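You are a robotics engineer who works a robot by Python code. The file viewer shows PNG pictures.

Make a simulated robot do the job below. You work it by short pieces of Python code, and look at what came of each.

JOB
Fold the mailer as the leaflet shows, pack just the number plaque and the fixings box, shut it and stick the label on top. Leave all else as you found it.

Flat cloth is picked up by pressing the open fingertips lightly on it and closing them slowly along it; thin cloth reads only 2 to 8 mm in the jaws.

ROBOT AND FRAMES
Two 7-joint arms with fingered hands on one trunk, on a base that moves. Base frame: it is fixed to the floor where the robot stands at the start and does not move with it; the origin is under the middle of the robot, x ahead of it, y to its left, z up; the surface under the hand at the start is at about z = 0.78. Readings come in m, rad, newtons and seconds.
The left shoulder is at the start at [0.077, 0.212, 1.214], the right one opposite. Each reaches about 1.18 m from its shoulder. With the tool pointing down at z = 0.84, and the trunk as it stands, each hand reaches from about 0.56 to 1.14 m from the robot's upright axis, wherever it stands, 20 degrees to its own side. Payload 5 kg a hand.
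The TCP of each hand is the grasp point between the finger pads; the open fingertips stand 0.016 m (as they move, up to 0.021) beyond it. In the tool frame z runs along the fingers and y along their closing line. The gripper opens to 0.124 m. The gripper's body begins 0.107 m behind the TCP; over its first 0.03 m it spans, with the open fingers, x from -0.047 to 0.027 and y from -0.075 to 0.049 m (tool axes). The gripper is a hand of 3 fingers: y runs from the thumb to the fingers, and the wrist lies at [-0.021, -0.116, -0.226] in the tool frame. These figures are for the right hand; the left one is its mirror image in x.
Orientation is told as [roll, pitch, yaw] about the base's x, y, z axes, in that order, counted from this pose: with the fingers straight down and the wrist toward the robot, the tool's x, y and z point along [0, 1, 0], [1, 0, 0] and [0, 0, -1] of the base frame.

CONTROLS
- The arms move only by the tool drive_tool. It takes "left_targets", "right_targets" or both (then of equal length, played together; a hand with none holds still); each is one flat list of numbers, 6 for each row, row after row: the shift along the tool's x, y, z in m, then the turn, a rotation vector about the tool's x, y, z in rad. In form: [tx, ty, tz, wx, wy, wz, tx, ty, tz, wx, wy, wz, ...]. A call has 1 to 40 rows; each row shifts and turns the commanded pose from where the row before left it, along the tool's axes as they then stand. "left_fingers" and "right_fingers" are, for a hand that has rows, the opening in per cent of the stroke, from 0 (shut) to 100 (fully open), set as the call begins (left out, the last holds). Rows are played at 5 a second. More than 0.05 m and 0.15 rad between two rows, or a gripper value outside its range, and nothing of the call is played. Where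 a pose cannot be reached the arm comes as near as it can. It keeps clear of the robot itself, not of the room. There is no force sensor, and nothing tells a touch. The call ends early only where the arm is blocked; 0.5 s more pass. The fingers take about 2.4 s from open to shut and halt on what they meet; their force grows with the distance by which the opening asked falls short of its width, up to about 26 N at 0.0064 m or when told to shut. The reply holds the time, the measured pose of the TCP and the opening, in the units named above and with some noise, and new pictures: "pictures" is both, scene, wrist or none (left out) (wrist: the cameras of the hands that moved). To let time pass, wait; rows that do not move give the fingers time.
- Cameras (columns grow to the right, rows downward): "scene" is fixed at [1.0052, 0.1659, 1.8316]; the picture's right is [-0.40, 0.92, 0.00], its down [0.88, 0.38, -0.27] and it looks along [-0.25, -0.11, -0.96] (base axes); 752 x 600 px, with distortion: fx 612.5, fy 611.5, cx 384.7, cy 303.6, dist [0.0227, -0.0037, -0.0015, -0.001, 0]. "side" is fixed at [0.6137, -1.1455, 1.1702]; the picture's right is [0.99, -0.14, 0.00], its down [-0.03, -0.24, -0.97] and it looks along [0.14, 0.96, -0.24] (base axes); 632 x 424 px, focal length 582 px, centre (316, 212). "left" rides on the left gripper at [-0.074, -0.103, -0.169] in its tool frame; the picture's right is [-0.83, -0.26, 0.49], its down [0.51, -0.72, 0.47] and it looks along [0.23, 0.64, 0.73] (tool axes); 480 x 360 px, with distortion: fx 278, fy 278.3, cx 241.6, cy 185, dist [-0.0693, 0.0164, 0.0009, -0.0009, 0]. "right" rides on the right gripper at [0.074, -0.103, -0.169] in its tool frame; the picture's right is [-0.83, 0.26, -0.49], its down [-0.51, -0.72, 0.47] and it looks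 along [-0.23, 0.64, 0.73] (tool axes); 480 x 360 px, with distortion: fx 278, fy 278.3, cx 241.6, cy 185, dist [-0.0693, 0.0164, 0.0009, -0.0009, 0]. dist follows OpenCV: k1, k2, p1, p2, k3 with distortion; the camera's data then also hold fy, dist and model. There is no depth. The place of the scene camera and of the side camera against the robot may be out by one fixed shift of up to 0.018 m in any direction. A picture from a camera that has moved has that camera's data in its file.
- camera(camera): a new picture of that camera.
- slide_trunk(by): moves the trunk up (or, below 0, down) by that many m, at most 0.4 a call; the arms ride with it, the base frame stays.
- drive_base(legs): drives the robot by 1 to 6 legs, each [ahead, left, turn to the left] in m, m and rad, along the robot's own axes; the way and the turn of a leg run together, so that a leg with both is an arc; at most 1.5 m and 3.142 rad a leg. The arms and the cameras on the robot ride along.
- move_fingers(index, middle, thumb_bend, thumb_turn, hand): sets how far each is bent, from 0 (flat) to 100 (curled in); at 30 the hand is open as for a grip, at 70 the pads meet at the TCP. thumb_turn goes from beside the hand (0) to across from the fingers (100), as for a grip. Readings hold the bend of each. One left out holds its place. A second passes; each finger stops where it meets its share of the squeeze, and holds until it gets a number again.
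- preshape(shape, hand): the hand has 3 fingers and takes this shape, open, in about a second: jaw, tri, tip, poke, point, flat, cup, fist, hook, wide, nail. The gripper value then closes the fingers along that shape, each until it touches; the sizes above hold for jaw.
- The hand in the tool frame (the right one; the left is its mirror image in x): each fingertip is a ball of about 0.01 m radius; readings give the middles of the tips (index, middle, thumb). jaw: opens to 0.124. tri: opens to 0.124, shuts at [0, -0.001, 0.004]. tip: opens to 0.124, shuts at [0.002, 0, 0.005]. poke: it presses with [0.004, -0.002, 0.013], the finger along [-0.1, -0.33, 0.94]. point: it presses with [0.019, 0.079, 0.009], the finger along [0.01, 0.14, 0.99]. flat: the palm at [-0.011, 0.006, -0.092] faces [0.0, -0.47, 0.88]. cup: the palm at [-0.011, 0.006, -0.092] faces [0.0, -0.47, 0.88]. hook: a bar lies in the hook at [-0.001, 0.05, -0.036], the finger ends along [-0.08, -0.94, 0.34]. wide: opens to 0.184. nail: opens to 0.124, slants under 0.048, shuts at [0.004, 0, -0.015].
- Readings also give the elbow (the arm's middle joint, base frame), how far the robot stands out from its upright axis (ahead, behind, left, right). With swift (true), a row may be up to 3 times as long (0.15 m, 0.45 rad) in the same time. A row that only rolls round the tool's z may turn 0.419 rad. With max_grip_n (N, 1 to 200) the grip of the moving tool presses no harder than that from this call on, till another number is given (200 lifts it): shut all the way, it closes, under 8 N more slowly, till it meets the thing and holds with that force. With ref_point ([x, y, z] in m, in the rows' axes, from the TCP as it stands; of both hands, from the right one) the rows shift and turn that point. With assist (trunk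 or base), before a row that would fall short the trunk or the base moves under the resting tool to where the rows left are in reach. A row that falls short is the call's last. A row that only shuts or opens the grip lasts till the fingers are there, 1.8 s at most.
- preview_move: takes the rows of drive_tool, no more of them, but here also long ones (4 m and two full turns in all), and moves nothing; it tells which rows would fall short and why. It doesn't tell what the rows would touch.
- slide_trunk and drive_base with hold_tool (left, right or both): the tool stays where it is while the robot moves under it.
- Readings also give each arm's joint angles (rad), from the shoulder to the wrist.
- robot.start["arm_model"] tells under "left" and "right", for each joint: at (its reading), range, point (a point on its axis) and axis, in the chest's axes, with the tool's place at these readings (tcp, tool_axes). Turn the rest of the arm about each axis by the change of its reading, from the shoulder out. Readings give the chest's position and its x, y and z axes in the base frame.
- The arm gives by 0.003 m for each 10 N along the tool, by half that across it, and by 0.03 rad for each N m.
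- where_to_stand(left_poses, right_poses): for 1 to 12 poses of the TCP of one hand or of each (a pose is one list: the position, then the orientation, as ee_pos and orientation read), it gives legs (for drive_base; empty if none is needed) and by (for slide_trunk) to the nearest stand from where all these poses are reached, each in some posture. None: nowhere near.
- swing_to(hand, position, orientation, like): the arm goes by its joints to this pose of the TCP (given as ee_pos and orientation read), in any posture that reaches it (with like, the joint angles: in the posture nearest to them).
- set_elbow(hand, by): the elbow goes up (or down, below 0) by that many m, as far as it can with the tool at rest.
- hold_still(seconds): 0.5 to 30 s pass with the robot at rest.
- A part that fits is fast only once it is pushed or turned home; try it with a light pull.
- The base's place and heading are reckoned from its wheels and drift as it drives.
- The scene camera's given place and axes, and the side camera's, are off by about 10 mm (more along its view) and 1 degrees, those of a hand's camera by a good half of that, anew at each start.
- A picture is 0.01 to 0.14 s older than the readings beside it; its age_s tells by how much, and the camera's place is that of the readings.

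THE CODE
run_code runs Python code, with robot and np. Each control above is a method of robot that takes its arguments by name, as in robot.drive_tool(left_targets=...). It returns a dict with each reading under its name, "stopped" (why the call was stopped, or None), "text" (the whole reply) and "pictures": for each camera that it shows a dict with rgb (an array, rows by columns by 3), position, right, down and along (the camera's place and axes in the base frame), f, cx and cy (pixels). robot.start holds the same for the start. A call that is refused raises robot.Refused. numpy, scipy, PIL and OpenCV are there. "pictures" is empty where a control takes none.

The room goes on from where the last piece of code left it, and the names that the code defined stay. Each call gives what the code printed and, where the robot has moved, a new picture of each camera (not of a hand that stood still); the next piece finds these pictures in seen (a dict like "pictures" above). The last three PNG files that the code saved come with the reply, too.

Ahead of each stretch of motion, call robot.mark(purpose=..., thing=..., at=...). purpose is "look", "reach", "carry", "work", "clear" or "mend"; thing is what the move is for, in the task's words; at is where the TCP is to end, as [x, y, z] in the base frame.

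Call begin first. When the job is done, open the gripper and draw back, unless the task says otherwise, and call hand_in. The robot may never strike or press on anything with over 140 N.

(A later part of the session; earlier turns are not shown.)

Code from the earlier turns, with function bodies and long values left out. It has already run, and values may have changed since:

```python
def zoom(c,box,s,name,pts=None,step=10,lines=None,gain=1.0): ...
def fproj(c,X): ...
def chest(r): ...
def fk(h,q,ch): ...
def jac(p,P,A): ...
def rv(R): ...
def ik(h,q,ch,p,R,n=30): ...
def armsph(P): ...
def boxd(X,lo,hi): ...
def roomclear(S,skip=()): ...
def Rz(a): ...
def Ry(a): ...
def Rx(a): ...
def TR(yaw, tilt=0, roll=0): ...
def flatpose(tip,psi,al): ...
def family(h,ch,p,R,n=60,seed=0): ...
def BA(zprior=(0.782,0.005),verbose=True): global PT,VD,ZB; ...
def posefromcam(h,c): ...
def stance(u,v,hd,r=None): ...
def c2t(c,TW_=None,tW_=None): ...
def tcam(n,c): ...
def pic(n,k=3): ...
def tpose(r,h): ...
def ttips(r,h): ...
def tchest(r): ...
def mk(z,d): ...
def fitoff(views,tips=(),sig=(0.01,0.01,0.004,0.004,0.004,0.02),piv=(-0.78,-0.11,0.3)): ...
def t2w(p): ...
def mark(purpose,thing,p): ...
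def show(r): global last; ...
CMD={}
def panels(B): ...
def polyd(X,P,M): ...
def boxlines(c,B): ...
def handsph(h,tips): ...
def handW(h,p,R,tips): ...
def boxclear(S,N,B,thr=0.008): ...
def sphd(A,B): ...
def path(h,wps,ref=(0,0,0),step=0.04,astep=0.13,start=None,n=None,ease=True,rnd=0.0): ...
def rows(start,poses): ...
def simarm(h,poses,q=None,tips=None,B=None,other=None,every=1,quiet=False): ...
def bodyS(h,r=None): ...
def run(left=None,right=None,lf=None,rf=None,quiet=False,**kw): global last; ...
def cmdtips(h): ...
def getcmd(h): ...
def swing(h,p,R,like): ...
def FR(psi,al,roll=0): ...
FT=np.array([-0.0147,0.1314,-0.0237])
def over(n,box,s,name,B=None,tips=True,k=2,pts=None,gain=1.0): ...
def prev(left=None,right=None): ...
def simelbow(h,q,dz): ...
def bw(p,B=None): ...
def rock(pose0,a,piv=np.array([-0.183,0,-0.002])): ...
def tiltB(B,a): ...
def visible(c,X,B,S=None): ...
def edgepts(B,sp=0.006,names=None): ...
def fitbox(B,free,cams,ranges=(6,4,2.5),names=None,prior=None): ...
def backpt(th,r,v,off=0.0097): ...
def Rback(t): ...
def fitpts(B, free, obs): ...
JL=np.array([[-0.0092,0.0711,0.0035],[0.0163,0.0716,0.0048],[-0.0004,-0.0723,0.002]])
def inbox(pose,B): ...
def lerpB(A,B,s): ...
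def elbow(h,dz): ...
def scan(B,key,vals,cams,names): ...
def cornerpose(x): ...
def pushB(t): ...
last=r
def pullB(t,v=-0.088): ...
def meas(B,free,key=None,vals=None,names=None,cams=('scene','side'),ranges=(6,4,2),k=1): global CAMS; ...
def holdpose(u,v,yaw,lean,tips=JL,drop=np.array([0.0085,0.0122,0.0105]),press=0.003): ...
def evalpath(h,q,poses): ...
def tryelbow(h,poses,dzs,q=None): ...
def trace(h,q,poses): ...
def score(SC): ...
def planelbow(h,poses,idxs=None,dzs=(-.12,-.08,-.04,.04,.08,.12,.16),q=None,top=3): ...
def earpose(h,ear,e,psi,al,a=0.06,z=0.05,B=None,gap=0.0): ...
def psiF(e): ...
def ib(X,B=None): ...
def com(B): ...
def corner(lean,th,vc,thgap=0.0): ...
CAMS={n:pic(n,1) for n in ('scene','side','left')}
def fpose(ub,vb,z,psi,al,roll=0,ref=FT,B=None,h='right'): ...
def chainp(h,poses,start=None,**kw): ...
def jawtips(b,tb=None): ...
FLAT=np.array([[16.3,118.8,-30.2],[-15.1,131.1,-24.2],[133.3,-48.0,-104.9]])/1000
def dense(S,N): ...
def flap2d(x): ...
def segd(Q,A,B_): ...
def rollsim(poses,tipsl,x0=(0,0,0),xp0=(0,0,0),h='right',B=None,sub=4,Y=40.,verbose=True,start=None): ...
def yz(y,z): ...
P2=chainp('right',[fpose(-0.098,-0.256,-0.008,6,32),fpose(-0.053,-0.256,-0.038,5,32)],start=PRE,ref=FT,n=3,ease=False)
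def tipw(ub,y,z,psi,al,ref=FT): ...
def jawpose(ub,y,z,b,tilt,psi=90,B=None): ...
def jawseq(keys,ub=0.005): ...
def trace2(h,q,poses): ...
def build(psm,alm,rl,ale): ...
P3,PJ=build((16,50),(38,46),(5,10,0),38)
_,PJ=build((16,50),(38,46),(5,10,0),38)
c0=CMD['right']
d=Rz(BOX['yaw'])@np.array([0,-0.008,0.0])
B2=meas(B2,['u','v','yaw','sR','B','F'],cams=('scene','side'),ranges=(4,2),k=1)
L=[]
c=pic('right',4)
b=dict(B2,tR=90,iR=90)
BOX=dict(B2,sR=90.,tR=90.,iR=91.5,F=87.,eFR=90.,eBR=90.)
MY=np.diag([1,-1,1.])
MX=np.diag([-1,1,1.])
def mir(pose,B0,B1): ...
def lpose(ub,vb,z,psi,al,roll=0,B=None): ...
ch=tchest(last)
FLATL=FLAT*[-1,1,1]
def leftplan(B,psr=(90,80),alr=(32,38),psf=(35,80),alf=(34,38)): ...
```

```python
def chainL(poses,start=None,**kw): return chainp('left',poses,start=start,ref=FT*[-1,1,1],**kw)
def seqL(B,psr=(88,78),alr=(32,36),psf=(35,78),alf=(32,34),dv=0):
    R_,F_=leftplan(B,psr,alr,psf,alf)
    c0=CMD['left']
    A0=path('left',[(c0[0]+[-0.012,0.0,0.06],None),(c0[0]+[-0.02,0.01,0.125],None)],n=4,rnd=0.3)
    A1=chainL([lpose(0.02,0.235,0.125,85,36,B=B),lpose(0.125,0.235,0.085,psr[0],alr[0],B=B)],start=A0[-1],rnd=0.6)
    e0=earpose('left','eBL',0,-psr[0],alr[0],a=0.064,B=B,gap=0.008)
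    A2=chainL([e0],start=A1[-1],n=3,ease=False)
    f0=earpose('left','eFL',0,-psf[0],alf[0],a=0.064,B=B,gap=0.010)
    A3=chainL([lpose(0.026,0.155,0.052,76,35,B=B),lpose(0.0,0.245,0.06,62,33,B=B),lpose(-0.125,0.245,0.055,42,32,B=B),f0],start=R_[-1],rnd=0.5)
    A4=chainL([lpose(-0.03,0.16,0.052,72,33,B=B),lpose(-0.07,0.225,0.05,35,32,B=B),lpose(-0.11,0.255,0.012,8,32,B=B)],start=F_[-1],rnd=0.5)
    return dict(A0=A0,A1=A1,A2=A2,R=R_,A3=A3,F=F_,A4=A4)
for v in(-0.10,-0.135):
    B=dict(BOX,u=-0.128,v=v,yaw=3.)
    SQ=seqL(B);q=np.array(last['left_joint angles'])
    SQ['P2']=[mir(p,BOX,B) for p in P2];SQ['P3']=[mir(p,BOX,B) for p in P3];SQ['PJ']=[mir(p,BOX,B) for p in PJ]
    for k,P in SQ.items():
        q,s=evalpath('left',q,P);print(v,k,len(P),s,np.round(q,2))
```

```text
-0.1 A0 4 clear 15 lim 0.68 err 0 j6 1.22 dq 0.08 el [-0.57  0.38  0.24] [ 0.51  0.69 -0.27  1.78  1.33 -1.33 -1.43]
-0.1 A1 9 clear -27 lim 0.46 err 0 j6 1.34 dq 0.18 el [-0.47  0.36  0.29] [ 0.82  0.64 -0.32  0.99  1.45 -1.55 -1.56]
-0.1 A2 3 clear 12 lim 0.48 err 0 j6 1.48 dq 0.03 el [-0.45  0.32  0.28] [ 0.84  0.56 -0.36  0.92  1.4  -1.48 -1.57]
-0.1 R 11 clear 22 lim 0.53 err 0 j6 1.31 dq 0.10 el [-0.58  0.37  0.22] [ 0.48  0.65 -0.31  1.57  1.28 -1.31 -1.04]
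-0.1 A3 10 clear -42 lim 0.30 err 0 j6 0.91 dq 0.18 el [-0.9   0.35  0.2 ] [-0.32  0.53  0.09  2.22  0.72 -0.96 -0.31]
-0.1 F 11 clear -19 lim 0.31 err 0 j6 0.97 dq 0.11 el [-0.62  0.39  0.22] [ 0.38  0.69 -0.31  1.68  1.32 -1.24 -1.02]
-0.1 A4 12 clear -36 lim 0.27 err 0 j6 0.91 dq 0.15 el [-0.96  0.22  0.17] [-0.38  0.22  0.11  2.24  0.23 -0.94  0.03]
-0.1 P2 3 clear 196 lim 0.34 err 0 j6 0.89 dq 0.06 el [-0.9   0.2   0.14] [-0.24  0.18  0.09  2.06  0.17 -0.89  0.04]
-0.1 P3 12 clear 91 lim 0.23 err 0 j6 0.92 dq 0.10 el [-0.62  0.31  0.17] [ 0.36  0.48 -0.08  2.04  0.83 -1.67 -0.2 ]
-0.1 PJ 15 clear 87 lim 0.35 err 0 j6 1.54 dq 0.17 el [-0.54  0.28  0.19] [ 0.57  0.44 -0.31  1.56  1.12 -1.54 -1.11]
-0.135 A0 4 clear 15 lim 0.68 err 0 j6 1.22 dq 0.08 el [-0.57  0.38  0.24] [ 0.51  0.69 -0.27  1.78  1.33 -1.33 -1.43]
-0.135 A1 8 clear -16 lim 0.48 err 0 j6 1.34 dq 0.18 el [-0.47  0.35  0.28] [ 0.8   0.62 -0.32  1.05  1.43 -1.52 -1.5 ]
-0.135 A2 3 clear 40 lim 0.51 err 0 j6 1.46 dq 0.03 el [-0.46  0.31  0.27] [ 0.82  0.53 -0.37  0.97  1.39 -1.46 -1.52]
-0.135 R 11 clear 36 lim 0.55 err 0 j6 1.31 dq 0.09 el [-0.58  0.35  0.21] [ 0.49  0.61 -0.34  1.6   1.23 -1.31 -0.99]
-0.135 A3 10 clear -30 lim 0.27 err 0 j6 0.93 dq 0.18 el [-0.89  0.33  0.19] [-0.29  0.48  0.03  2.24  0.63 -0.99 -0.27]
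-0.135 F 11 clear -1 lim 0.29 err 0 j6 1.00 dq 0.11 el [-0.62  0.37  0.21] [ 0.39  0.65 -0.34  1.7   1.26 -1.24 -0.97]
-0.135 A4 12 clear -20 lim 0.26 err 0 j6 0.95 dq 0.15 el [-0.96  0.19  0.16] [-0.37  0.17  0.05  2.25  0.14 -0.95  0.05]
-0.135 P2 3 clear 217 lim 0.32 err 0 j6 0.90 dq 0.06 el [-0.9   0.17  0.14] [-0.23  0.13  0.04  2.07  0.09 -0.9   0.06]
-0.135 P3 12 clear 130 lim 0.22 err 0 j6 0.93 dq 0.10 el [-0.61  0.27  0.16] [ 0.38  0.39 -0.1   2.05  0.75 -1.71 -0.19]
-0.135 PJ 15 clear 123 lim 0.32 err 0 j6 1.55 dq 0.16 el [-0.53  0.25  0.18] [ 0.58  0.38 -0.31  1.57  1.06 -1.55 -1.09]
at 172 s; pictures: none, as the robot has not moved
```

```python
for v in(-0.115,-0.14):
  B=dict(BOX,u=-0.128,v=v,yaw=3.)
  SQ=seqL(B)
  SQ['P2']=[mir(p,BOX,B) for p in P2];SQ['P3']=[mir(p,BOX,B) for p in P3];SQ['PJ']=[mir(p,BOX,B) for p in PJ]
  for dz in(-0.02,-0.032):
    q=simelbow('left',np.array(last['left_joint angles']),dz);print('--',v,dz,np.round(fk('left',q,ch)[2][3],2),np.round(q,2))
    for k,P in SQ.items():
        q,s=evalpath('left',q,P);print(k,len(P),s,np.round(q,2))
```

```text
-- -0.115 -0.02 [-0.58  0.32  0.19] [ 0.46  0.51 -0.22  1.56  1.22 -1.3  -1.66]
A0 4 clear 49 lim 0.58 err 0 j6 1.31 dq 0.08 el [-0.58  0.35  0.21] [ 0.49  0.6  -0.17  1.78  1.25 -1.43 -1.46]
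A1 8 clear 9 lim 0.41 err 0 j6 1.45 dq 0.19 el [-0.47  0.34  0.27] [ 0.79  0.58 -0.21  1.02  1.34 -1.59 -1.54]
A2 3 clear 29 lim 0.44 err 0 j6 1.52 dq 0.03 el [-0.46  0.3   0.26] [ 0.81  0.5  -0.25  0.94  1.3  -1.52 -1.56]
R 11 clear 59 lim 0.49 err 0 j6 1.41 dq 0.10 el [-0.59  0.33  0.19] [ 0.46  0.54 -0.21  1.59  1.17 -1.41 -1.06]
A3 10 clear 15 lim 0.29 err 0 j6 1.08 dq 0.16 el [-0.91  0.27  0.17] [-0.28  0.34  0.16  2.23  0.69 -1.09 -0.45]
F 11 clear 45 lim 0.30 err 0 j6 1.09 dq 0.10 el [-0.63  0.34  0.19] [ 0.35  0.56 -0.19  1.69  1.2  -1.36 -1.04]
A4 12 clear 26 lim 0.27 err 0 j6 0.98 dq 0.14 el [-0.96  0.14  0.15] [-0.35  0.04  0.17  2.25  0.24 -0.98 -0.16]
P2 3 clear 217 lim 0.33 err 0 j6 0.92 dq 0.06 el [-0.9   0.12  0.13] [-0.22  0.01  0.17  2.06  0.18 -0.92 -0.15]
P3 12 clear 170 lim 0.21 err 0 j6 0.95 dq 0.11 el [-0.62  0.23  0.14] [ 0.36  0.29  0.02  2.05  0.69 -1.8  -0.31]
PJ 15 clear 157 lim 0.23 err 0 j6 1.63 dq 0.15 el [-0.54  0.23  0.17] [ 0.55  0.32 -0.2   1.57  1.   -1.63 -1.16]
-- -0.115 -0.032 [-0.59  0.29  0.18] [ 0.45  0.46 -0.15  1.56  1.17 -1.35 -1.68]
A0 4 clear 74 lim 0.51 err 0 j6 1.37 dq 0.08 el [-0.58  0.33  0.2 ] [ 0.48  0.53 -0.11  1.78  1.2  -1.49 -1.48]
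A1 8 clear 12 lim 0.35 err 0 j6 1.51 dq 0.19 el [-0.47  0.32  0.26] [ 0.78  0.54 -0.13  1.02  1.27 -1.63 -1.55]
A2 3 clear 30 lim 0.40 err 0 j6 1.56 dq 0.03 el [-0.46  0.29  0.26] [ 0.8   0.47 -0.18  0.94  1.23 -1.56 -1.57]
R 11 clear 63 lim 0.45 err 0 j6 1.47 dq 0.10 el [-0.59  0.3   0.18] [ 0.44  0.47 -0.13  1.59  1.11 -1.47 -1.09]
A3 10 clear 38 lim 0.29 err 0 j6 1.16 dq 0.15 el [-0.91  0.23  0.15] [-0.26  0.23  0.21  2.23  0.69 -1.16 -0.55]
F 11 clear 82 lim 0.30 err 0 j6 1.17 dq 0.09 el [-0.63  0.31  0.17] [ 0.34  0.49 -0.1   1.69  1.14 -1.43 -1.08]
A4 12 clear 63 lim 0.27 err 0 j6 1.01 dq 0.13 el [-0.95  0.09  0.15] [-0.33 -0.06  0.23  2.25  0.26 -1.01 -0.29]
P2 3 clear 217 lim 0.32 err 0 j6 0.94 dq 0.06 el [-0.9   0.08  0.13] [-0.2  -0.08  0.23  2.06  0.2  -0.94 -0.27]
P3 12 clear 212 lim 0.15 err 0 j6 0.97 dq 0.11 el [-0.62  0.19  0.13] [ 0.37  0.2   0.08  2.05  0.62 -1.86 -0.4 ]
PJ 15 clear 171 lim 0.16 err 0 j6 1.69 dq 0.14 el [-0.55  0.2   0.16] [ 0.54  0.25 -0.12  1.57  0.93 -1.69 -1.2 ]
-- -0.14 -0.02 [-0.58  0.32  0.19] [ 0.46  0.51 -0.22  1.56  1.22 -1.3  -1.66]
A0 4 clear 49 lim 0.58 err 0 j6 1.31 dq 0.08 el [-0.58  0.35  0.21] [ 0.49  0.6  -0.17  1.78  1.25 -1.43 -1.46]
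A1 8 clear 17 lim 0.42 err 0 j6 1.45 dq 0.18 el [-0.47  0.33  0.27] [ 0.78  0.56 -0.21  1.06  1.33 -1.58 -1.5 ]
A2 3 clear 49 lim 0.45 err 0 j6 1.51 dq 0.03 el [-0.46  0.29  0.26] [ 0.8   0.48 -0.26  0.98  1.29 -1.51 -1.52]
R 11 clear 70 lim 0.50 err 0 j6 1.40 dq 0.09 el [-0.58  0.32  0.19] [ 0.46  0.51 -0.23  1.6   1.14 -1.4  -1.02]
A3 10 clear 24 lim 0.27 err 0 j6 1.08 dq 0.16 el [-0.9   0.26  0.16] [-0.27  0.31  0.11  2.24  0.63 -1.09 -0.42]
F 11 clear 57 lim 0.28 err 0 j6 1.10 dq 0.10 el [-0.63  0.33  0.18] [ 0.36  0.54 -0.21  1.7   1.17 -1.35 -1.01]
A4 12 clear 37 lim 0.26 err 0 j6 0.98 dq 0.14 el [-0.96  0.12  0.15] [-0.35  0.01  0.13  2.25  0.18 -0.98 -0.14]
P2 3 clear 217 lim 0.32 err 0 j6 0.92 dq 0.06 el [-0.9   0.1   0.13] [-0.22 -0.02  0.13  2.07  0.12 -0.92 -0.13]
P3 12 clear 198 lim 0.19 err 0 j6 0.95 dq 0.11 el [-0.62  0.2   0.13] [ 0.37  0.24  0.    2.05  0.63 -1.82 -0.32]
PJ 15 clear 172 lim 0.21 err 0 j6 1.64 dq 0.14 el [-0.54  0.21  0.17] [ 0.55  0.27 -0.2   1.57  0.95 -1.64 -1.14]
-- -0.14 -0.032 [-0.59  0.29  0.18] [ 0.45  0.46 -0.15  1.56  1.17 -1.35 -1.68]
A0 4 clear 74 lim 0.51 err 0 j6 1.37 dq 0.08 el [-0.58  0.33  0.2 ] [ 0.48  0.53 -0.11  1.78  1.2  -1.49 -1.48]
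A1 8 clear 36 lim 0.36 err 0 j6 1.51 dq 0.18 el [-0.47  0.32  0.26] [ 0.77  0.52 -0.14  1.06  1.26 -1.62 -1.51]
A2 3 clear 53 lim 0.41 err 0 j6 1.54 dq 0.03 el [-0.46  0.28  0.25] [ 0.79  0.44 -0.18  0.98  1.22 -1.54 -1.53]
R 11 clear 84 lim 0.46 err 0 j6 1.46 dq 0.09 el [-0.59  0.29  0.18] [ 0.45  0.45 -0.15  1.6   1.08 -1.46 -1.06]
A3 10 clear 57 lim 0.27 err 0 j6 1.16 dq 0.15 el [-0.91  0.21  0.15] [-0.26  0.21  0.17  2.24  0.63 -1.16 -0.53]
F 11 clear 95 lim 0.28 err 0 j6 1.17 dq 0.09 el [-0.63  0.3   0.16] [ 0.34  0.46 -0.13  1.7   1.1  -1.43 -1.05]
A4 12 clear 74 lim 0.26 err 0 j6 1.00 dq 0.13 el [-0.95  0.08  0.15] [-0.33 -0.09  0.19  2.25  0.2  -1.   -0.27]
P2 3 clear 217 lim 0.29 err 0 j6 0.93 dq 0.06 el [-0.9   0.06  0.13] [-0.21 -0.11  0.2   2.07  0.14 -0.93 -0.25]
P3 12 clear 222 lim 0.14 err 0 j6 0.96 dq 0.11 el [-0.62  0.16  0.13] [ 0.38  0.14  0.07  2.05  0.56 -1.87 -0.4 ]
PJ 15 clear 170 lim 0.15 err 0 j6 1.70 dq 0.13 el [-0.54  0.18  0.16] [ 0.54  0.21 -0.13  1.57  0.88 -1.7  -1.19]
at 172 s; pictures: none, as the robot has not moved
```

```python
BN=dict(BOX,u=-0.128,v=-0.138,yaw=3.)
SQ=seqL(BN)
c0=CMD['right'];rel=(ib(tpose(last,'right')[0],BOX),Rz(-BOX['yaw'])@c0[1])
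ss=[0,0,0.04,0.16,0.32,0.5,0.68,0.84,0.96,1]
Bs=[lerpB(BOX,BN,s) for s in ss]
PRs=[inbox(rel,b) for b in Bs]
PRs=[(p*[1,1,0]+[0,0,c0[0][2]],R) for p,R in PRs]
q=simarm('right',PRs,B=None,every=2);print(np.round(q,2))
ql=simelbow('left',np.array(last['left_joint angles']),-0.026)
c1=CMD['left']
PLs=path('left',[(c1[0]+[-0.012,-0.002,0.06],None),(c1[0]+[-0.012,0.0,0.115],None),lpose(0.03,0.225,0.135,88,38,B=BN)[0:2]],n=10,rnd=0.6)
SR=[handW('right',*p,last['right_fingertips'])[0] for p in PRs]
ql2=simarm('left',PLs,q=ql,B=Bs,other=SR)
print([np.round(com(b)[0],3) for b in Bs])
print(boxclear(*handW('left',*PLs[-1],FLATL),BN,0.03))
```

```text
0 e0 el[-0.35 -0.53  0.48] lim0.60 arm 184 table hand 29 table
 2 e0 el[-0.36 -0.54  0.48] lim0.61 arm 184 cab hand 29 table
 4 e0 el[-0.38 -0.57  0.47] lim0.67 arm 166 cab hand 29 table
 6 e0 el[-0.4  -0.6   0.46] lim0.73 arm 156 cab hand 29 table
 8 e0 el[-0.42 -0.62  0.46] lim0.77 arm 155 cab hand 29 table
 9 e0 el[-0.42 -0.62  0.46] lim0.76 arm 154 cab hand 29 table
[ 1.46  0.69 -1.8   1.39  2.1  -0.83 -1.32]
 0 e0 el[-0.59  0.31  0.18] lim0.67 arm 91 wallL hand 9 table other 39 {'base': 'idxT 7'}
 1 e0 el[-0.59  0.32  0.19] lim0.64 arm 84 wallL hand 37 table other 35 {}
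 2 e0 el[-0.58  0.32  0.19] lim0.61 arm 78 wallL hand 66 table other 44 {}
 3 e0 el[-0.58  0.33  0.2 ] lim0.58 arm 72 wallL hand 93 table other 72 {}
 4 e0 el[-0.57  0.34  0.21] lim0.54 arm 65 wallL hand 106 table other 115 {}
 5 e0 el[-0.57  0.34  0.21] lim0.49 arm 56 wallL hand 106 table other 168 {}
 6 e0 el[-0.57  0.35  0.22] lim0.45 arm 48 wallL hand 104 table other 223 {}
 7 e0 el[-0.56  0.36  0.23] lim0.40 arm 40 wallL hand 102 table other 274 {}
 8 e0 el[-0.56  0.37  0.24] lim0.36 arm 33 wallL hand 81 wallL other 319 {}
 9 e0 el[-0.56  0.37  0.24] lim0.34 arm 29 wallL hand 70 wallL other 339 {}
[np.float64(-0.083), np.float64(-0.083), np.float64(-0.083), np.float64(-0.085), np.float64(-0.088), np.float64(-0.091), np.float64(-0.095), np.float64(-0.097), np.float64(-0.1), np.float64(-0.1)]
{}
at 172 s; pictures: none, as the robot has not moved
```

```python
PLs=path('left',[(c1[0]+[-0.012,-0.002,0.06],None),(c1[0]+[-0.012,0.0,0.105],None),lpose(0.03,0.20,0.113,88,36,B=BN)],n=10,rnd=0.6)
ql2=simarm('left',PLs,q=ql,B=Bs,other=SR,every=3)
mark('carry','mailer (slide it so the left side can be reached)',PRs[-1][0])
elbow('left',-0.026)
PLs=path('left',[(c1[0]+[-0.012,-0.002,0.06],None),(c1[0]+[-0.012,0.0,0.105],None),lpose(0.03,0.20,0.113,88,36,B=BN)],n=10,rnd=0.6)
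if prev(PLs,PRs):
    r=run(PLs,PRs)
    B2=meas(BN,['u','v','yaw','B','F','lid'],cams=('scene','side'),ranges=(10,6,4,2),k=1)
    zoom(CAMS['scene'],(280,20,702,320),2.6,'a.png',lines=boxlines(CAMS['scene'],B2))
```

```text
0 e0 el[-0.59  0.31  0.18] lim0.68 arm 91 wallL hand 8 table other 40 {'base': 'idxT 6'}
 3 e0 el[-0.58  0.33  0.2 ] lim0.59 arm 72 wallL hand 86 table other 71 {}
 6 e0 el[-0.57  0.34  0.21] lim0.47 arm 57 wallL hand 86 table other 209 {}
 9 e0 el[-0.56  0.35  0.23] lim0.38 arm 45 wallL hand 72 table other 312 {}
t 173.3 stopped None trunk [-0.549, 0.015]
  left tcp [-97.7  92.5  18.1] err [ 1.2 -1.2  8.9] [-1.2 -0.2 -0.2] elbow [-0.59  0.3   0.18] q [ 0.45  0.46 -0.16  1.55  1.18 -1.34 -1.68] w 0.1091
     tips [[-112.2, 30.9, 11.8], [-92.3, 19.4, 24.1], [-88.9, 161.1, 13.8]] [35.0, 30.0, 38.0, 97.0]
  right tcp [-132.9 -100.3   41.6] err [ 1.6 -0.9 -0.4] [-0.   0.1  0. ] elbow [-0.35 -0.54  0.48] q [ 1.54  0.46 -1.96  1.48  1.89 -0.52 -0.74] w 0.0136
     tips [[-139.1, -77.1, 37.6], [-115.9, -80.3, 38.9], [-133.8, -102.5, 39.6]] [63.0, 64.0, 70.0, 100.0]
cmd moved [-0.041  0.606 -0.722]
['every row is in reach']
t 177.6 stopped None trunk [-0.549, 0.015]
  left tcp [-134.1  192.4   84. ] err [ 0.5  0.4 -0.8] [-0.2  0.1 -0.2] elbow [-0.55  0.35  0.22] q [ 0.53  0.59 -0.1   1.52  1.27 -1.64 -1.25] w 0.116
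     tips [[-136.2, 122.1, 82.4], [-111.6, 122.3, 82.6], [-139.7, 264.4, 79.6]] [30.0, 30.0, 34.0, 97.0]
  right tcp [-121.5 -277.6   43.5] err [ 0.6 -0.8  1.5] [-0.2  0.2 -0.2] elbow [-0.42 -0.62  0.46] q [ 1.45  0.69 -1.79  1.39  2.1  -0.84 -1.32] w 0.0137
     tips [[-130.2, -256.4, 38.9], [-108.6, -254.6, 40.8], [-121.9, -279.9, 41.5]] [63.0, 64.0, 70.0, 100.0]
fit {'u': np.float64(-124.5), 'v': np.float64(-134.3), 'yaw': np.float64(2.7), 'B': np.float64(87.0), 'F': np.float64(84.3), 'lid': np.float64(2.0)} n [483, 409] med 0.53
at 178 s; pictures: scene, right, left, side, a.png
```

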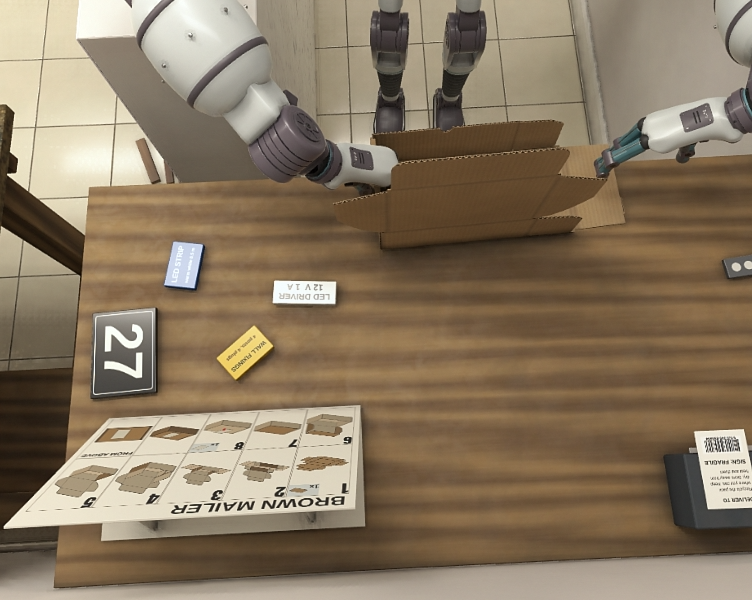

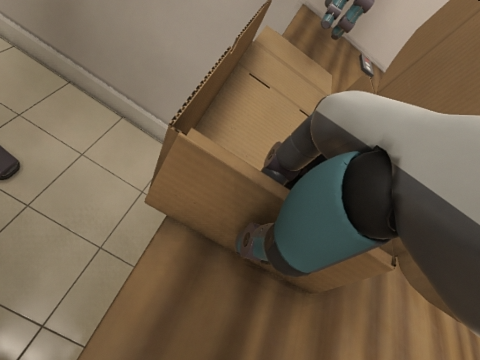

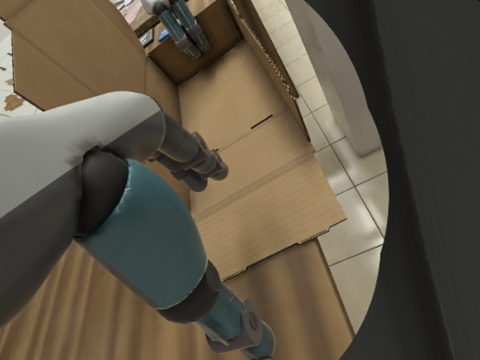

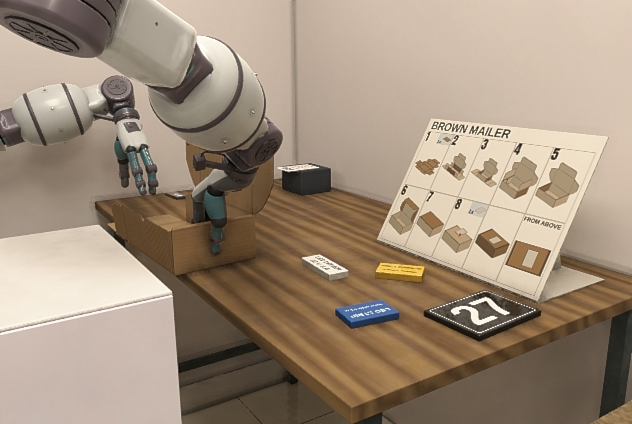

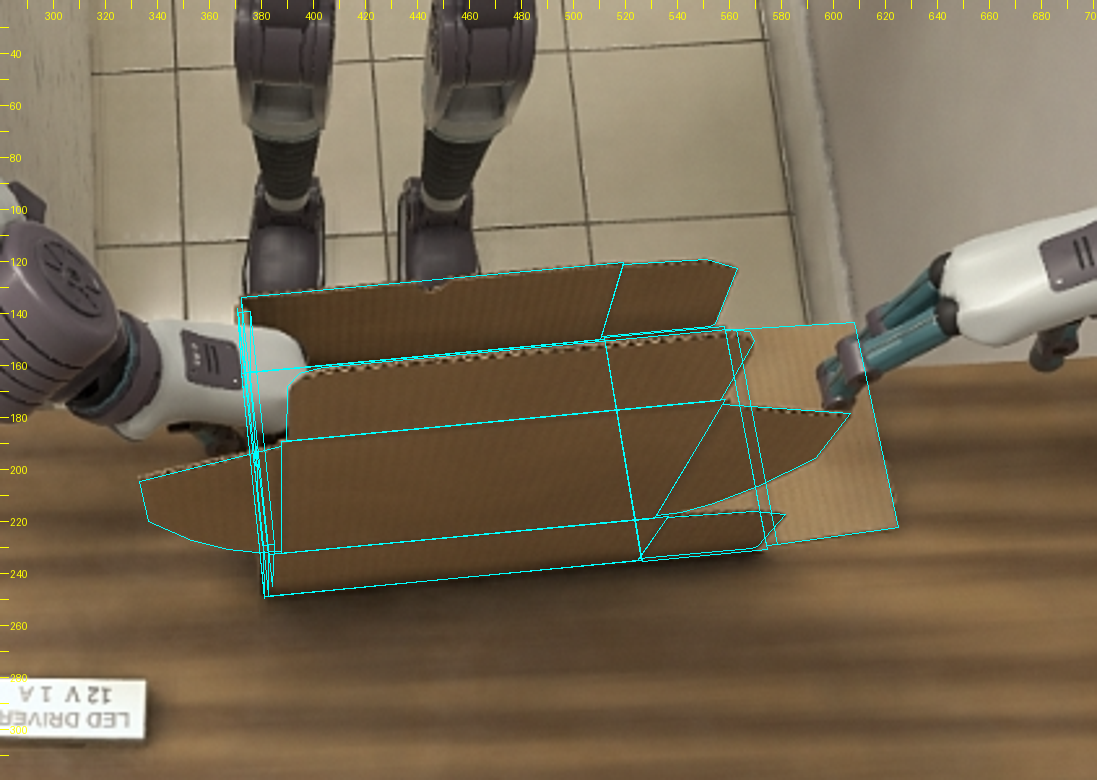

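```python
BOX=dict(B2)
c=pic('left',5)
zoom(c,(135,0,275,110),7,'a.png',gain=2.0)
zoom(c,(135,0,275,110),7,'b.png',gain=2.0,lines=[l for k,l in zip(panels(BOX),boxlines(c,BOX)) if k in('iR','base')])
print(np.round(ib(ttips(last,'right'),BOX)*1000+[0,132.7,0],1))
```

```text
[[-11.4  11.   38.9]
 [ 10.2  11.8  40.8]
 [ -4.3 -12.9  41.5]]
at 181 s; pictures: a.png, b.png
```

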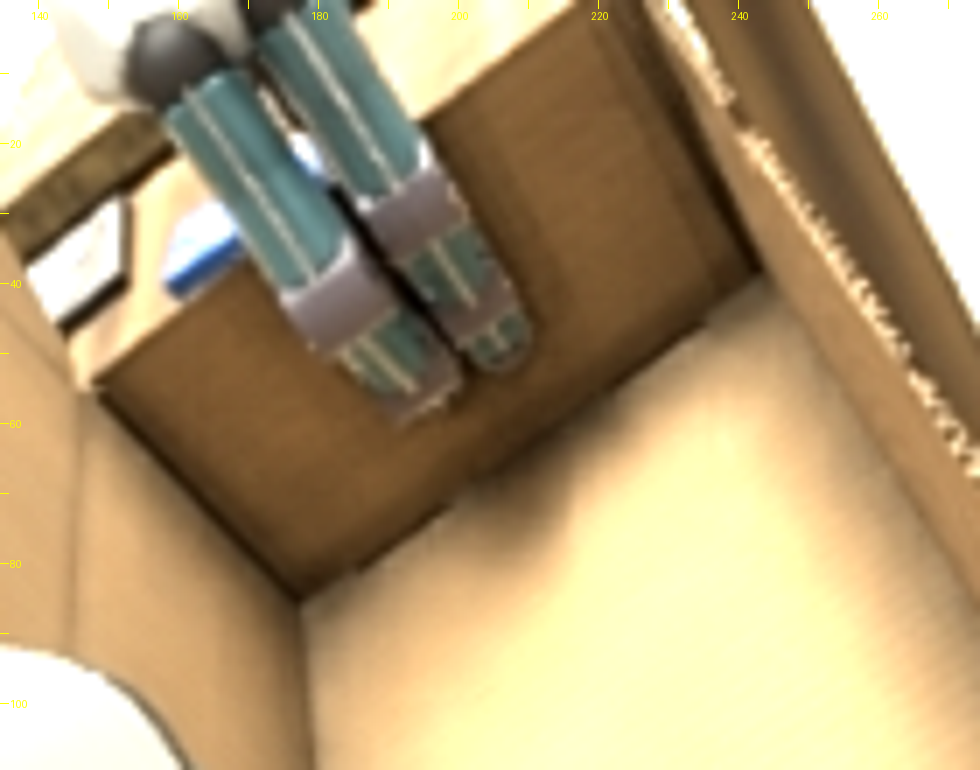

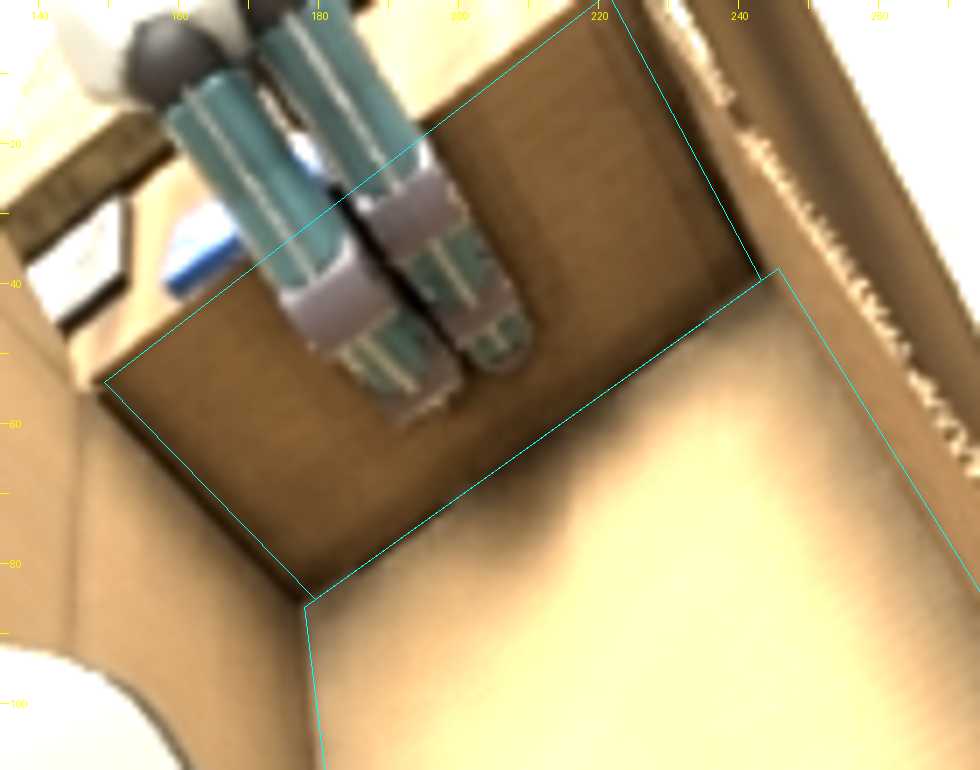

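```python
c0=CMD['right']
mark('clear','mailer: right side wall',c0[0]+[0,0,0.012])
r=run(None,[(c0[0]+[0,0.001,z_],c0[1]) for z_ in(0,0,0.004,0.012)],rf=32)
c=pic('left',3)
zoom(c,(135,0,275,110),7,'a.png',gain=2.0)
B2=meas(BOX,['u','v','yaw','B','F','lid','sR'],cams=('scene','side'),ranges=(5,3,2),k=1)
print(np.round(ib(ttips(last,'right'),B2)*1000+[0,132.7,0],1))
```

```text
t 182.0 stopped None trunk [-0.549, 0.015]
  left tcp [-134.3  192.4   83.7] err [ 0.2  0.4 -1.1] [-0.2  0.1 -0.2] elbow [-0.55  0.35  0.22] q [ 0.53  0.59 -0.1   1.52  1.27 -1.64 -1.25] w 0.116
     tips [[-136.4, 122.1, 82.1], [-111.8, 122.3, 82.3], [-140.0, 264.4, 79.3]] [30.0, 30.0, 34.0, 97.0]
  right tcp [-121.4 -276.2   53.2] err [ 0.7 -0.5 -0.8] [-0.2  0.2 -0.2] elbow [-0.42 -0.62  0.46] q [ 1.46  0.69 -1.79  1.4   2.09 -0.85 -1.31] w 0.0415
     tips [[-131.5, -240.0, 49.1], [-108.4, -237.6, 49.5], [-120.3, -298.7, 50.7]] [52.0, 52.0, 62.0, 100.0]
fit {'u': np.float64(-123.7), 'v': np.float64(-133.4), 'yaw': np.float64(2.8), 'B': np.float64(87.1), 'F': np.float64(84.5), 'lid': np.float64(1.9), 'sR': np.float64(90.2)} n [477, 411] med 0.51
[[-13.1  26.6  49.1]
 [ 10.1  27.8  49.5]
 [ -4.8 -32.6  50.7]]
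at 183 s; pictures: scene, right, side, a.png
```

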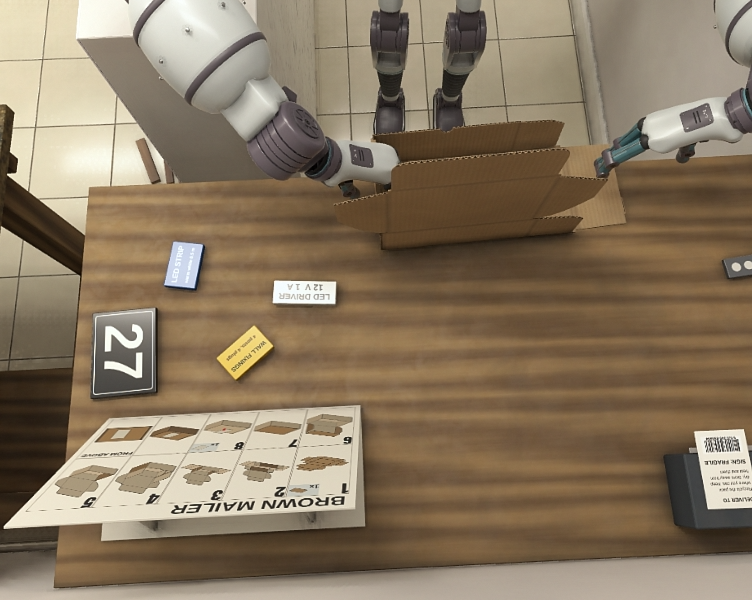

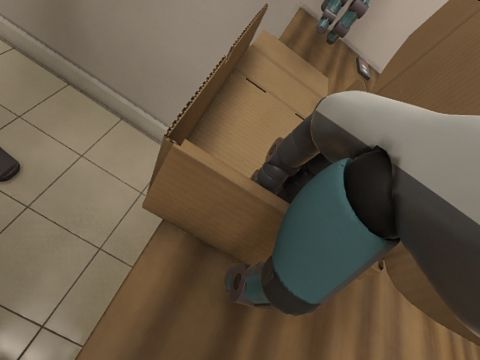

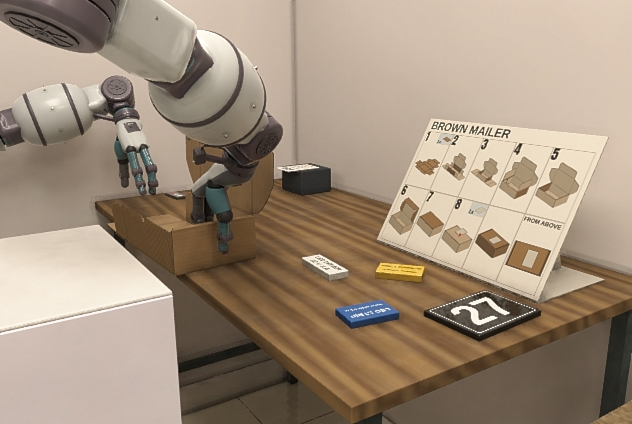

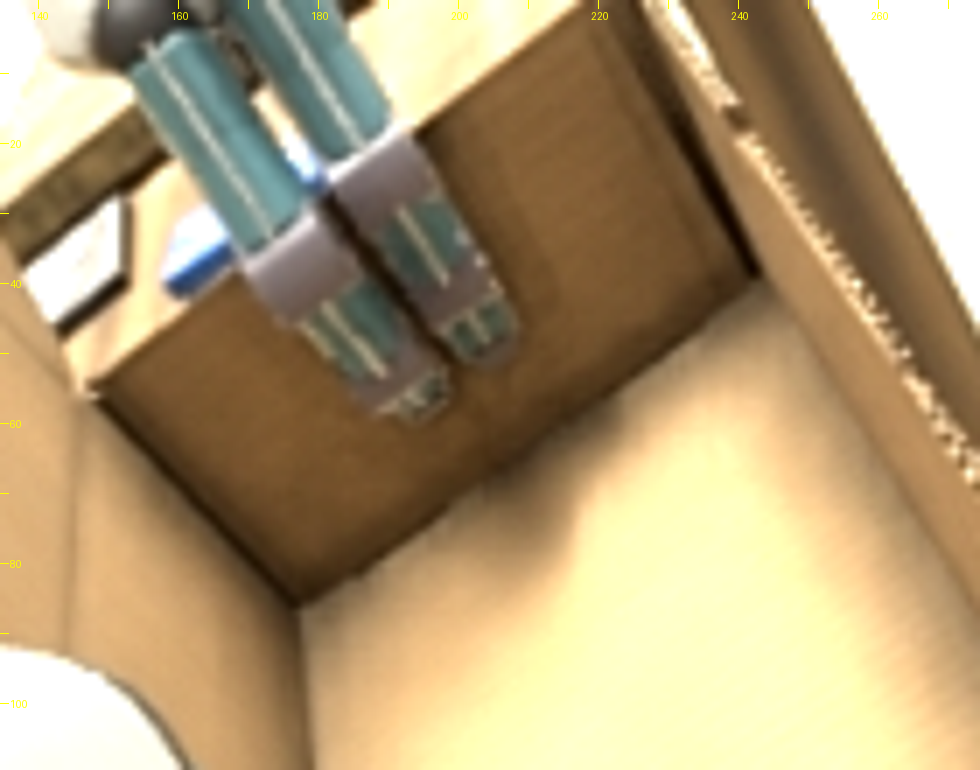

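```python
BOX=dict(B2,sR=90.)
JR=JL*[-1,1,1]
I0=dict(u=0.,v=0.,yaw=0.)
cp=corner(29,87,-0.007);cp=(cp[0]+np.array([0.0,0,-0.0045]),cp[1])
HR=mir(cp,I0,BOX);print(np.round(ib(HR[0]+JR@HR[1].T,BOX)*1000,1))
c0=CMD['right']
PRh=path('right',[(bw([0.005,-0.118,0.112]),None),(bw([0.02,-0.04,0.112]),Rz(BOX['yaw'])@FR(92,38,-14)),(HR[0]+Rz(BOX['yaw'])@[-0.012,0,0.03],HR[1]),HR],rnd=0.45)
print(len(PRh))
q=simarm('right',PRh,tips=JR,B=BOX)
SRh=np.r_[handW('right',*HR,JR)[0],armsph(fk('right',q,ch)[2])]
R_,F_=leftplan(BOX,(88,78),(32,36),(35,78),(32,34))
e0=earpose('left','eBL',0,-88,32,a=0.064,B=BOX,gap=0.007)
A1=chainL([lpose(0.10,0.198,0.112,88,34),lpose(0.142,0.197,0.085,88,33),e0],rnd=0.4,n=len(PRh))
es=[0,14,28,42,56,70,84,98,110,119,127]
q=simarm('left',A1+R_,tips=FLATL,B=[BOX]*len(A1)+[dict(BOX,eBL=e) for e in es],other=SRh)
print([ (e,boxclear(*handW('right',*HR,JR),dict(BOX,eBL=e),thr=0.012).get('eBL')) for e in (110,120,127,132)])
prev(A1+R_,PRh)
```

```text
[[ 54.3  77.3   4. ]
 [ 77.1  79.8  15.2]
 [ 75.4 -64.8   6. ]]
8
 0 e0 el[-0.42 -0.63  0.48] lim0.77 arm 175 cab hand 59 table {}
 1 e0 el[-0.41 -0.62  0.49] lim0.78 arm 200 cab hand 92 table {}
 2 e0 el[-0.4  -0.61  0.5 ] lim0.78 arm 206 cab hand 100 table {}
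 3 e0 el[-0.39 -0.59  0.49] lim0.78 arm 207 cab hand 96 table {}
 4 e0 el[-0.38 -0.58  0.48] lim0.76 arm 185 cab hand 73 table {}
 5 e0 el[-0.38 -0.58  0.46] lim0.74 arm 158 cab hand 45 table {}
 6 e0 el[-0.38 -0.56  0.44] lim0.72 arm 135 cab hand 14 table {'B': 'midT 7'}
 7 e0 el[-0.39 -0.55  0.42] lim0.75 arm 127 cab hand -4 table {'base': 'idxT -6', 'B': 'midT -1'}
 0 e0 el[-0.55  0.34  0.23] lim0.36 arm 55 wallL hand 86 wallL other 107 {}
 1 e0 el[-0.53  0.34  0.23] lim0.37 arm 62 wallL hand 82 wallL other 107 {}
 2 e0 el[-0.5   0.33  0.24] lim0.37 arm 63 wallL hand 78 wallL other 112 {}
 3 e0 el[-0.48  0.32  0.25] lim0.38 arm 63 wallL hand 74 wallL other 117 {}
 4 e0 el[-0.46  0.31  0.26] lim0.40 arm 65 wallL hand 72 wallL other 120 {}
 5 e0 el[-0.45  0.3   0.26] lim0.43 arm 69 wallL hand 69 table other 116 {}
 6 e0 el[-0.45  0.29  0.26] lim0.46 arm 76 wallL hand 47 table other 103 {'eBL': 'idx 6'}
 7 e0 el[-0.45  0.28  0.26] lim0.47 arm 79 wallL hand 35 table other 97 {'eBL': 'idx 4'}
 8 e0 el[-0.46  0.29  0.25] lim0.47 arm 79 wallL hand 36 table other 95 {'eBL': 'idx -3'}
 9 e0 el[-0.48  0.29  0.24] lim0.47 arm 78 wallL hand 36 table other 90 {'eBL': 'idxT -1'}
10 e0 el[-0.5   0.3   0.23] lim0.48 arm 81 wallL hand 37 table other 81 {'eBL': 'idxT -1'}
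11 e0 el[-0.52  0.3   0.22] lim0.49 arm 86 wallL hand 38 table other 70 {'eBL': 'idxT -1'}
12 e0 el[-0.53  0.31  0.21] lim0.50 arm 92 wallL hand 38 table other 60 {'eBL': 'idxT -1'}
13 e0 el[-0.55  0.31  0.2 ] lim0.51 arm 90 wallL hand 40 table other 50 {'eBL': 'idxT -1'}
14 e0 el[-0.57  0.31  0.19] lim0.52 arm 87 wallL hand 43 table other 42 {'eBL': 'midT -0'}
15 e0 el[-0.58  0.31  0.19] lim0.53 arm 89 wallL hand 44 table other 33 {'eBL': 'midT -0'}
16 e0 el[-0.58  0.31  0.19] lim0.54 arm 94 wallL hand 44 table other 23 {'eBL': 'midT -0'}
17 e0 el[-0.58  0.3   0.18] lim0.55 arm 98 wallL hand 44 table other 14 {'eBL': 'midT -1'}
18 e0 el[-0.58  0.3   0.18] lim0.55 arm 102 wallL hand 44 table other 7 {'eBL': 'midT -1'}
[(110, None), (120, 'mid 11'), (127, 'idx 3'), (132, 'idx -4')]
['every row is in reach']
at 185 s; pictures: scene, side
```

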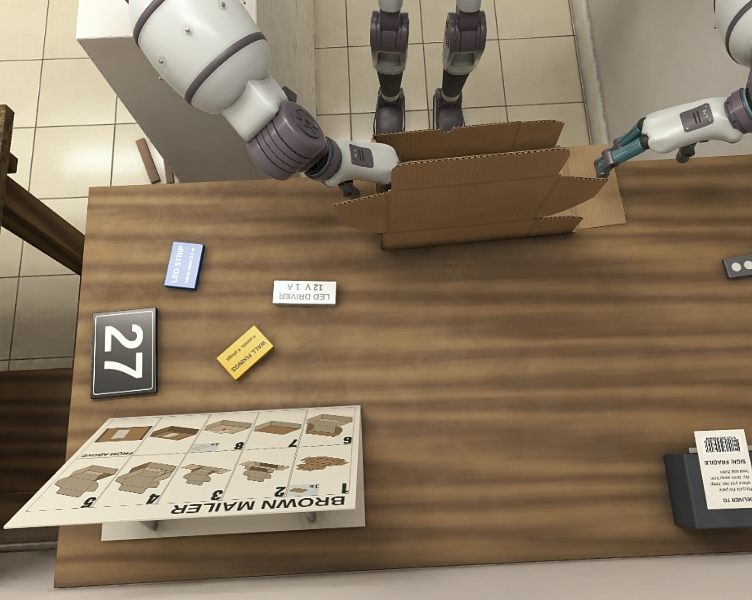

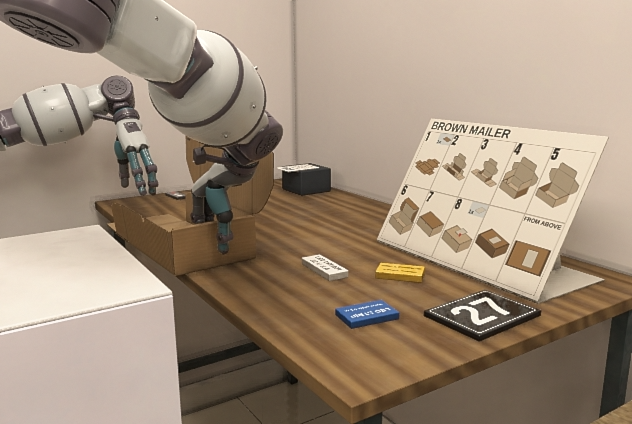

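```python
mark('reach','mailer: rear left ear',e0[0])
show(robot.move_fingers(index=0,middle=0,thumb_bend=19,thumb_turn=0,hand='left'))
PRh=path('right',[(bw([0.005,-0.118,0.112]),None),(bw([0.02,-0.04,0.112]),Rz(BOX['yaw'])@FR(92,38,-14)),(HR[0]+Rz(BOX['yaw'])@[-0.010,0,0.03],HR[1]),HR],rnd=0.45,n=10)
A1=chainL([lpose(0.10,0.198,0.112,88,34),lpose(0.142,0.197,0.085,88,33),e0],rnd=0.4,n=10)
r=run(A1,PRh,rf=100)
B2=meas(BOX,['u','v','yaw','B','F','lid','eBL'],cams=('scene','side'),ranges=(5,3,2),k=1)
T_=np.r_[ttips(last,'left'),ttips(last,'right')]
print(np.round(ib(T_,B2)*1000,1))
zoom(CAMS['scene'],(330,50,752,320),2.6,'a.png',lines=boxlines(CAMS['scene'],B2),pts=fproj(CAMS['scene'],T_))
```

```text
t 187.3 stopped None trunk [-0.549, 0.015]
  left tcp [-134.6  192.1   85.2] err [-0.1  0.1  0.4] [-0.2  0.1 -0.2] elbow [-0.55  0.35  0.22] q [ 0.54  0.59 -0.1   1.52  1.28 -1.64 -1.25] w 0.1738
     tips [[-139.8, 93.3, 100.2], [-109.4, 68.0, 110.0], [-206.6, 270.0, 98.4]] [15.0, 3.0, 25.0, 65.0]
  right tcp [-120.8 -276.    53.3] err [ 1.2 -0.3 -0.7] [-0.2  0.2 -0.2] elbow [-0.42 -0.62  0.46] q [ 1.46  0.69 -1.79  1.4   2.09 -0.85 -1.31] w 0.0421
     tips [[-129.9, -246.2, 47.8], [-107.7, -245.1, 49.1], [-118.2, -306.1, 49.8]] [57.0, 57.0, 56.0, 100.0]
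t 190.6 stopped None trunk [-0.549, 0.015]
  left tcp [-19.9 182.    6.7] err [0.8 0.7 1.1] [0.3 0.1 0.2] elbow [-0.45  0.28  0.26] q [ 0.82  0.45 -0.21  0.94  1.23 -1.54 -1.55] w 0.199
     tips [[-26.0, 65.8, 47.6], [6.5, 56.6, 42.6], [-156.1, 227.7, 95.8]] [0.0, 0.0, 24.0, 9.0]
  right tcp [ -57.6 -120.3   13. ] err [-1.1  2.8  3.2] [ 0.5 -0.1  0.1] elbow [-0.38 -0.55  0.42] q [ 1.38  0.52 -1.8   1.42  1.77 -0.34 -1.34] w 0.121
     tips [[-73.3, -49.7, 8.1], [-52.8, -46.2, 19.5], [-44.1, -192.0, 9.5]] [30.0, 30.0, 19.0, 97.0]
fit {'u': np.float64(-123.6), 'v': np.float64(-133.7), 'yaw': np.float64(2.8), 'B': np.float64(87.5), 'F': np.float64(84.1), 'lid': np.float64(1.4), 'eBL': np.float64(-0.4)} n [424, 514] med 0.54
[[107.2 194.5  47.6]
 [139.2 183.7  42.6]
 [-14.9 362.5  95.8]
 [ 54.3  81.4   8.1]
 [ 75.   83.9  19.5]
 [ 76.5 -62.1   9.5]]
at 191 s; pictures: scene, right, left, side, a.png
```

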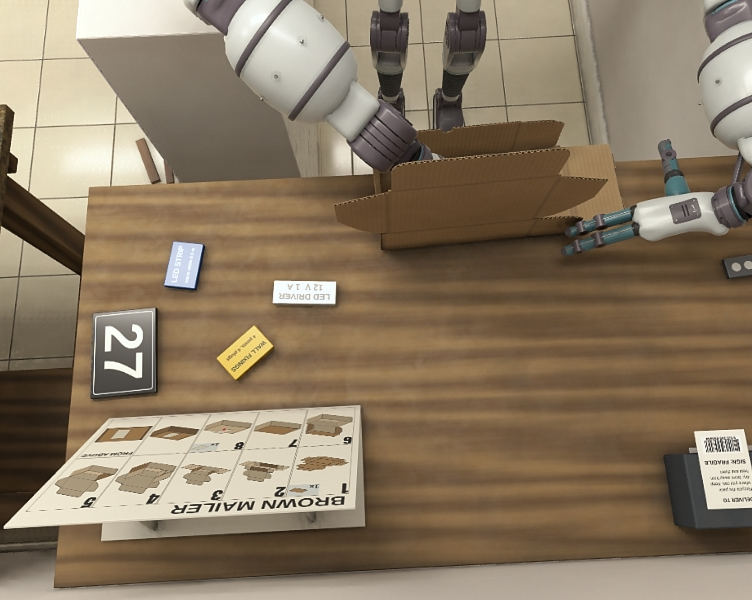

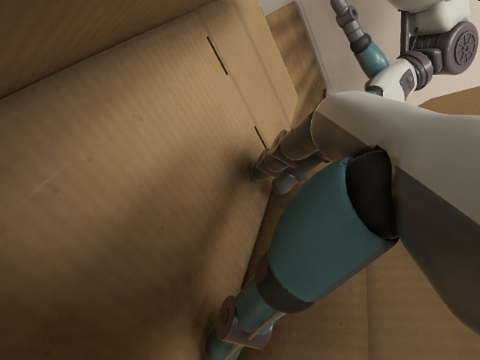

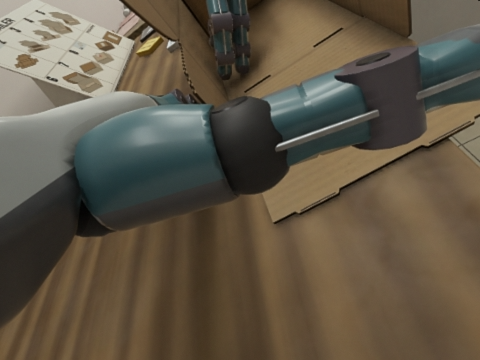

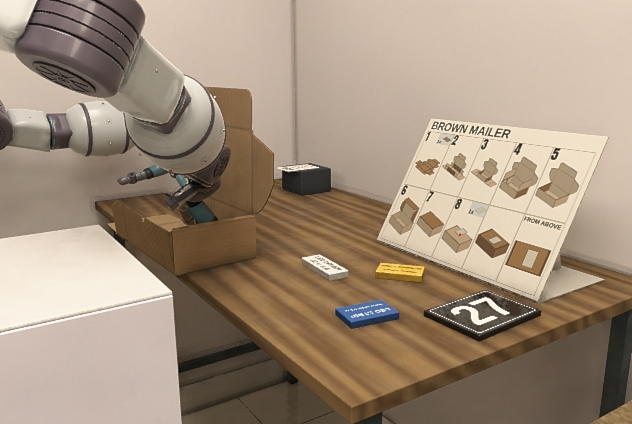

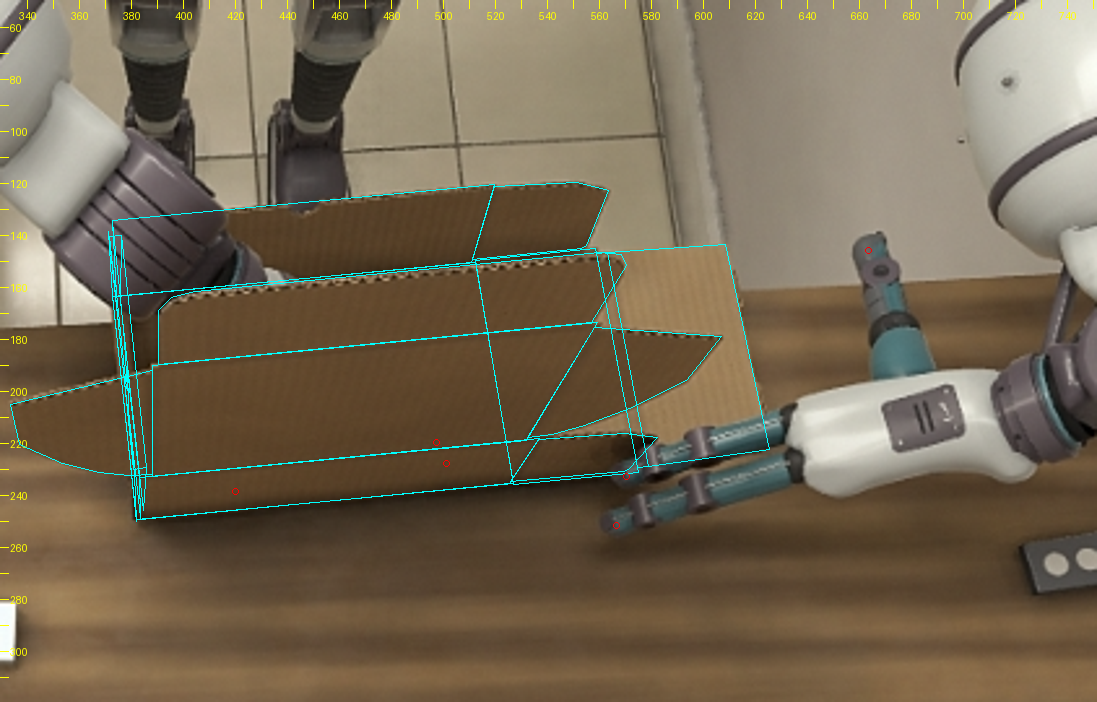

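```python
BOX=dict(B2,eBL=0.)
es=[0,14,28,42,56,70,84,98,110,118,125]
R_=[earpose('left','eBL',e,-(88-10*e/127),32+4*e/127,a=0.064-0.009*min(1,e/90)) for e in es]
c0=CMD['right']
mark('work','mailer: rear left ear',R_[-1][0])
r=run(R_[:6],[(c0[0]+[0,0,-0.0015],c0[1])],quiet=True)
B2=meas(dict(BOX,eBL=68),['u','v','yaw','B'],cams=('scene','side'),ranges=(5,3,2),k=1)
if abs(B2['yaw']-BOX['yaw'])<1.6 and abs(B2['u']-BOX['u'])<0.004:
    r=run(R_[6:],None)
else: show(last)
c=pic('right',2)
zoom(c,(170,0,380,220),4,'a.png',gain=1.8,lines=[l for k,l in zip(panels(dict(B2,eBL=124)),boxlines(c,dict(B2,eBL=124))) if k in('eBL',)])
```

```text
fit {'u': np.float64(-123.7), 'v': np.float64(-134.4), 'yaw': np.float64(2.8), 'B': np.float64(87.4)} n [393, 511] med 0.68
t 194.5 stopped None trunk [-0.549, 0.015]
  left tcp [-138.7   96.5   21.7] err [-0.3 -0.6 -1.1] [-0.6 -0.2 -0. ] elbow [-0.58  0.3   0.18] q [ 0.46  0.46 -0.16  1.58  1.11 -1.46 -1.08] w 0.1996
     tips [[-124.9, -21.9, 58.4], [-93.3, -23.3, 48.0], [-280.4, 110.1, 122.5]] [0.0, 1.0, 23.0, 4.0]
  right tcp [ -57.5 -120.2   16.8] err [-1.1  2.8  8.5] [ 1.1 -0.2  0.1] elbow [-0.39 -0.55  0.42] q [ 1.36  0.52 -1.78  1.42  1.79 -0.35 -1.36] w 0.1167
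     tips [[-71.5, -55.8, 10.2], [-52.5, -47.4, 24.0], [-45.9, -189.5, 11.0]] [34.0, 31.0, 33.0, 97.0]
at 195 s; pictures: scene, right, left, side, a.png
```

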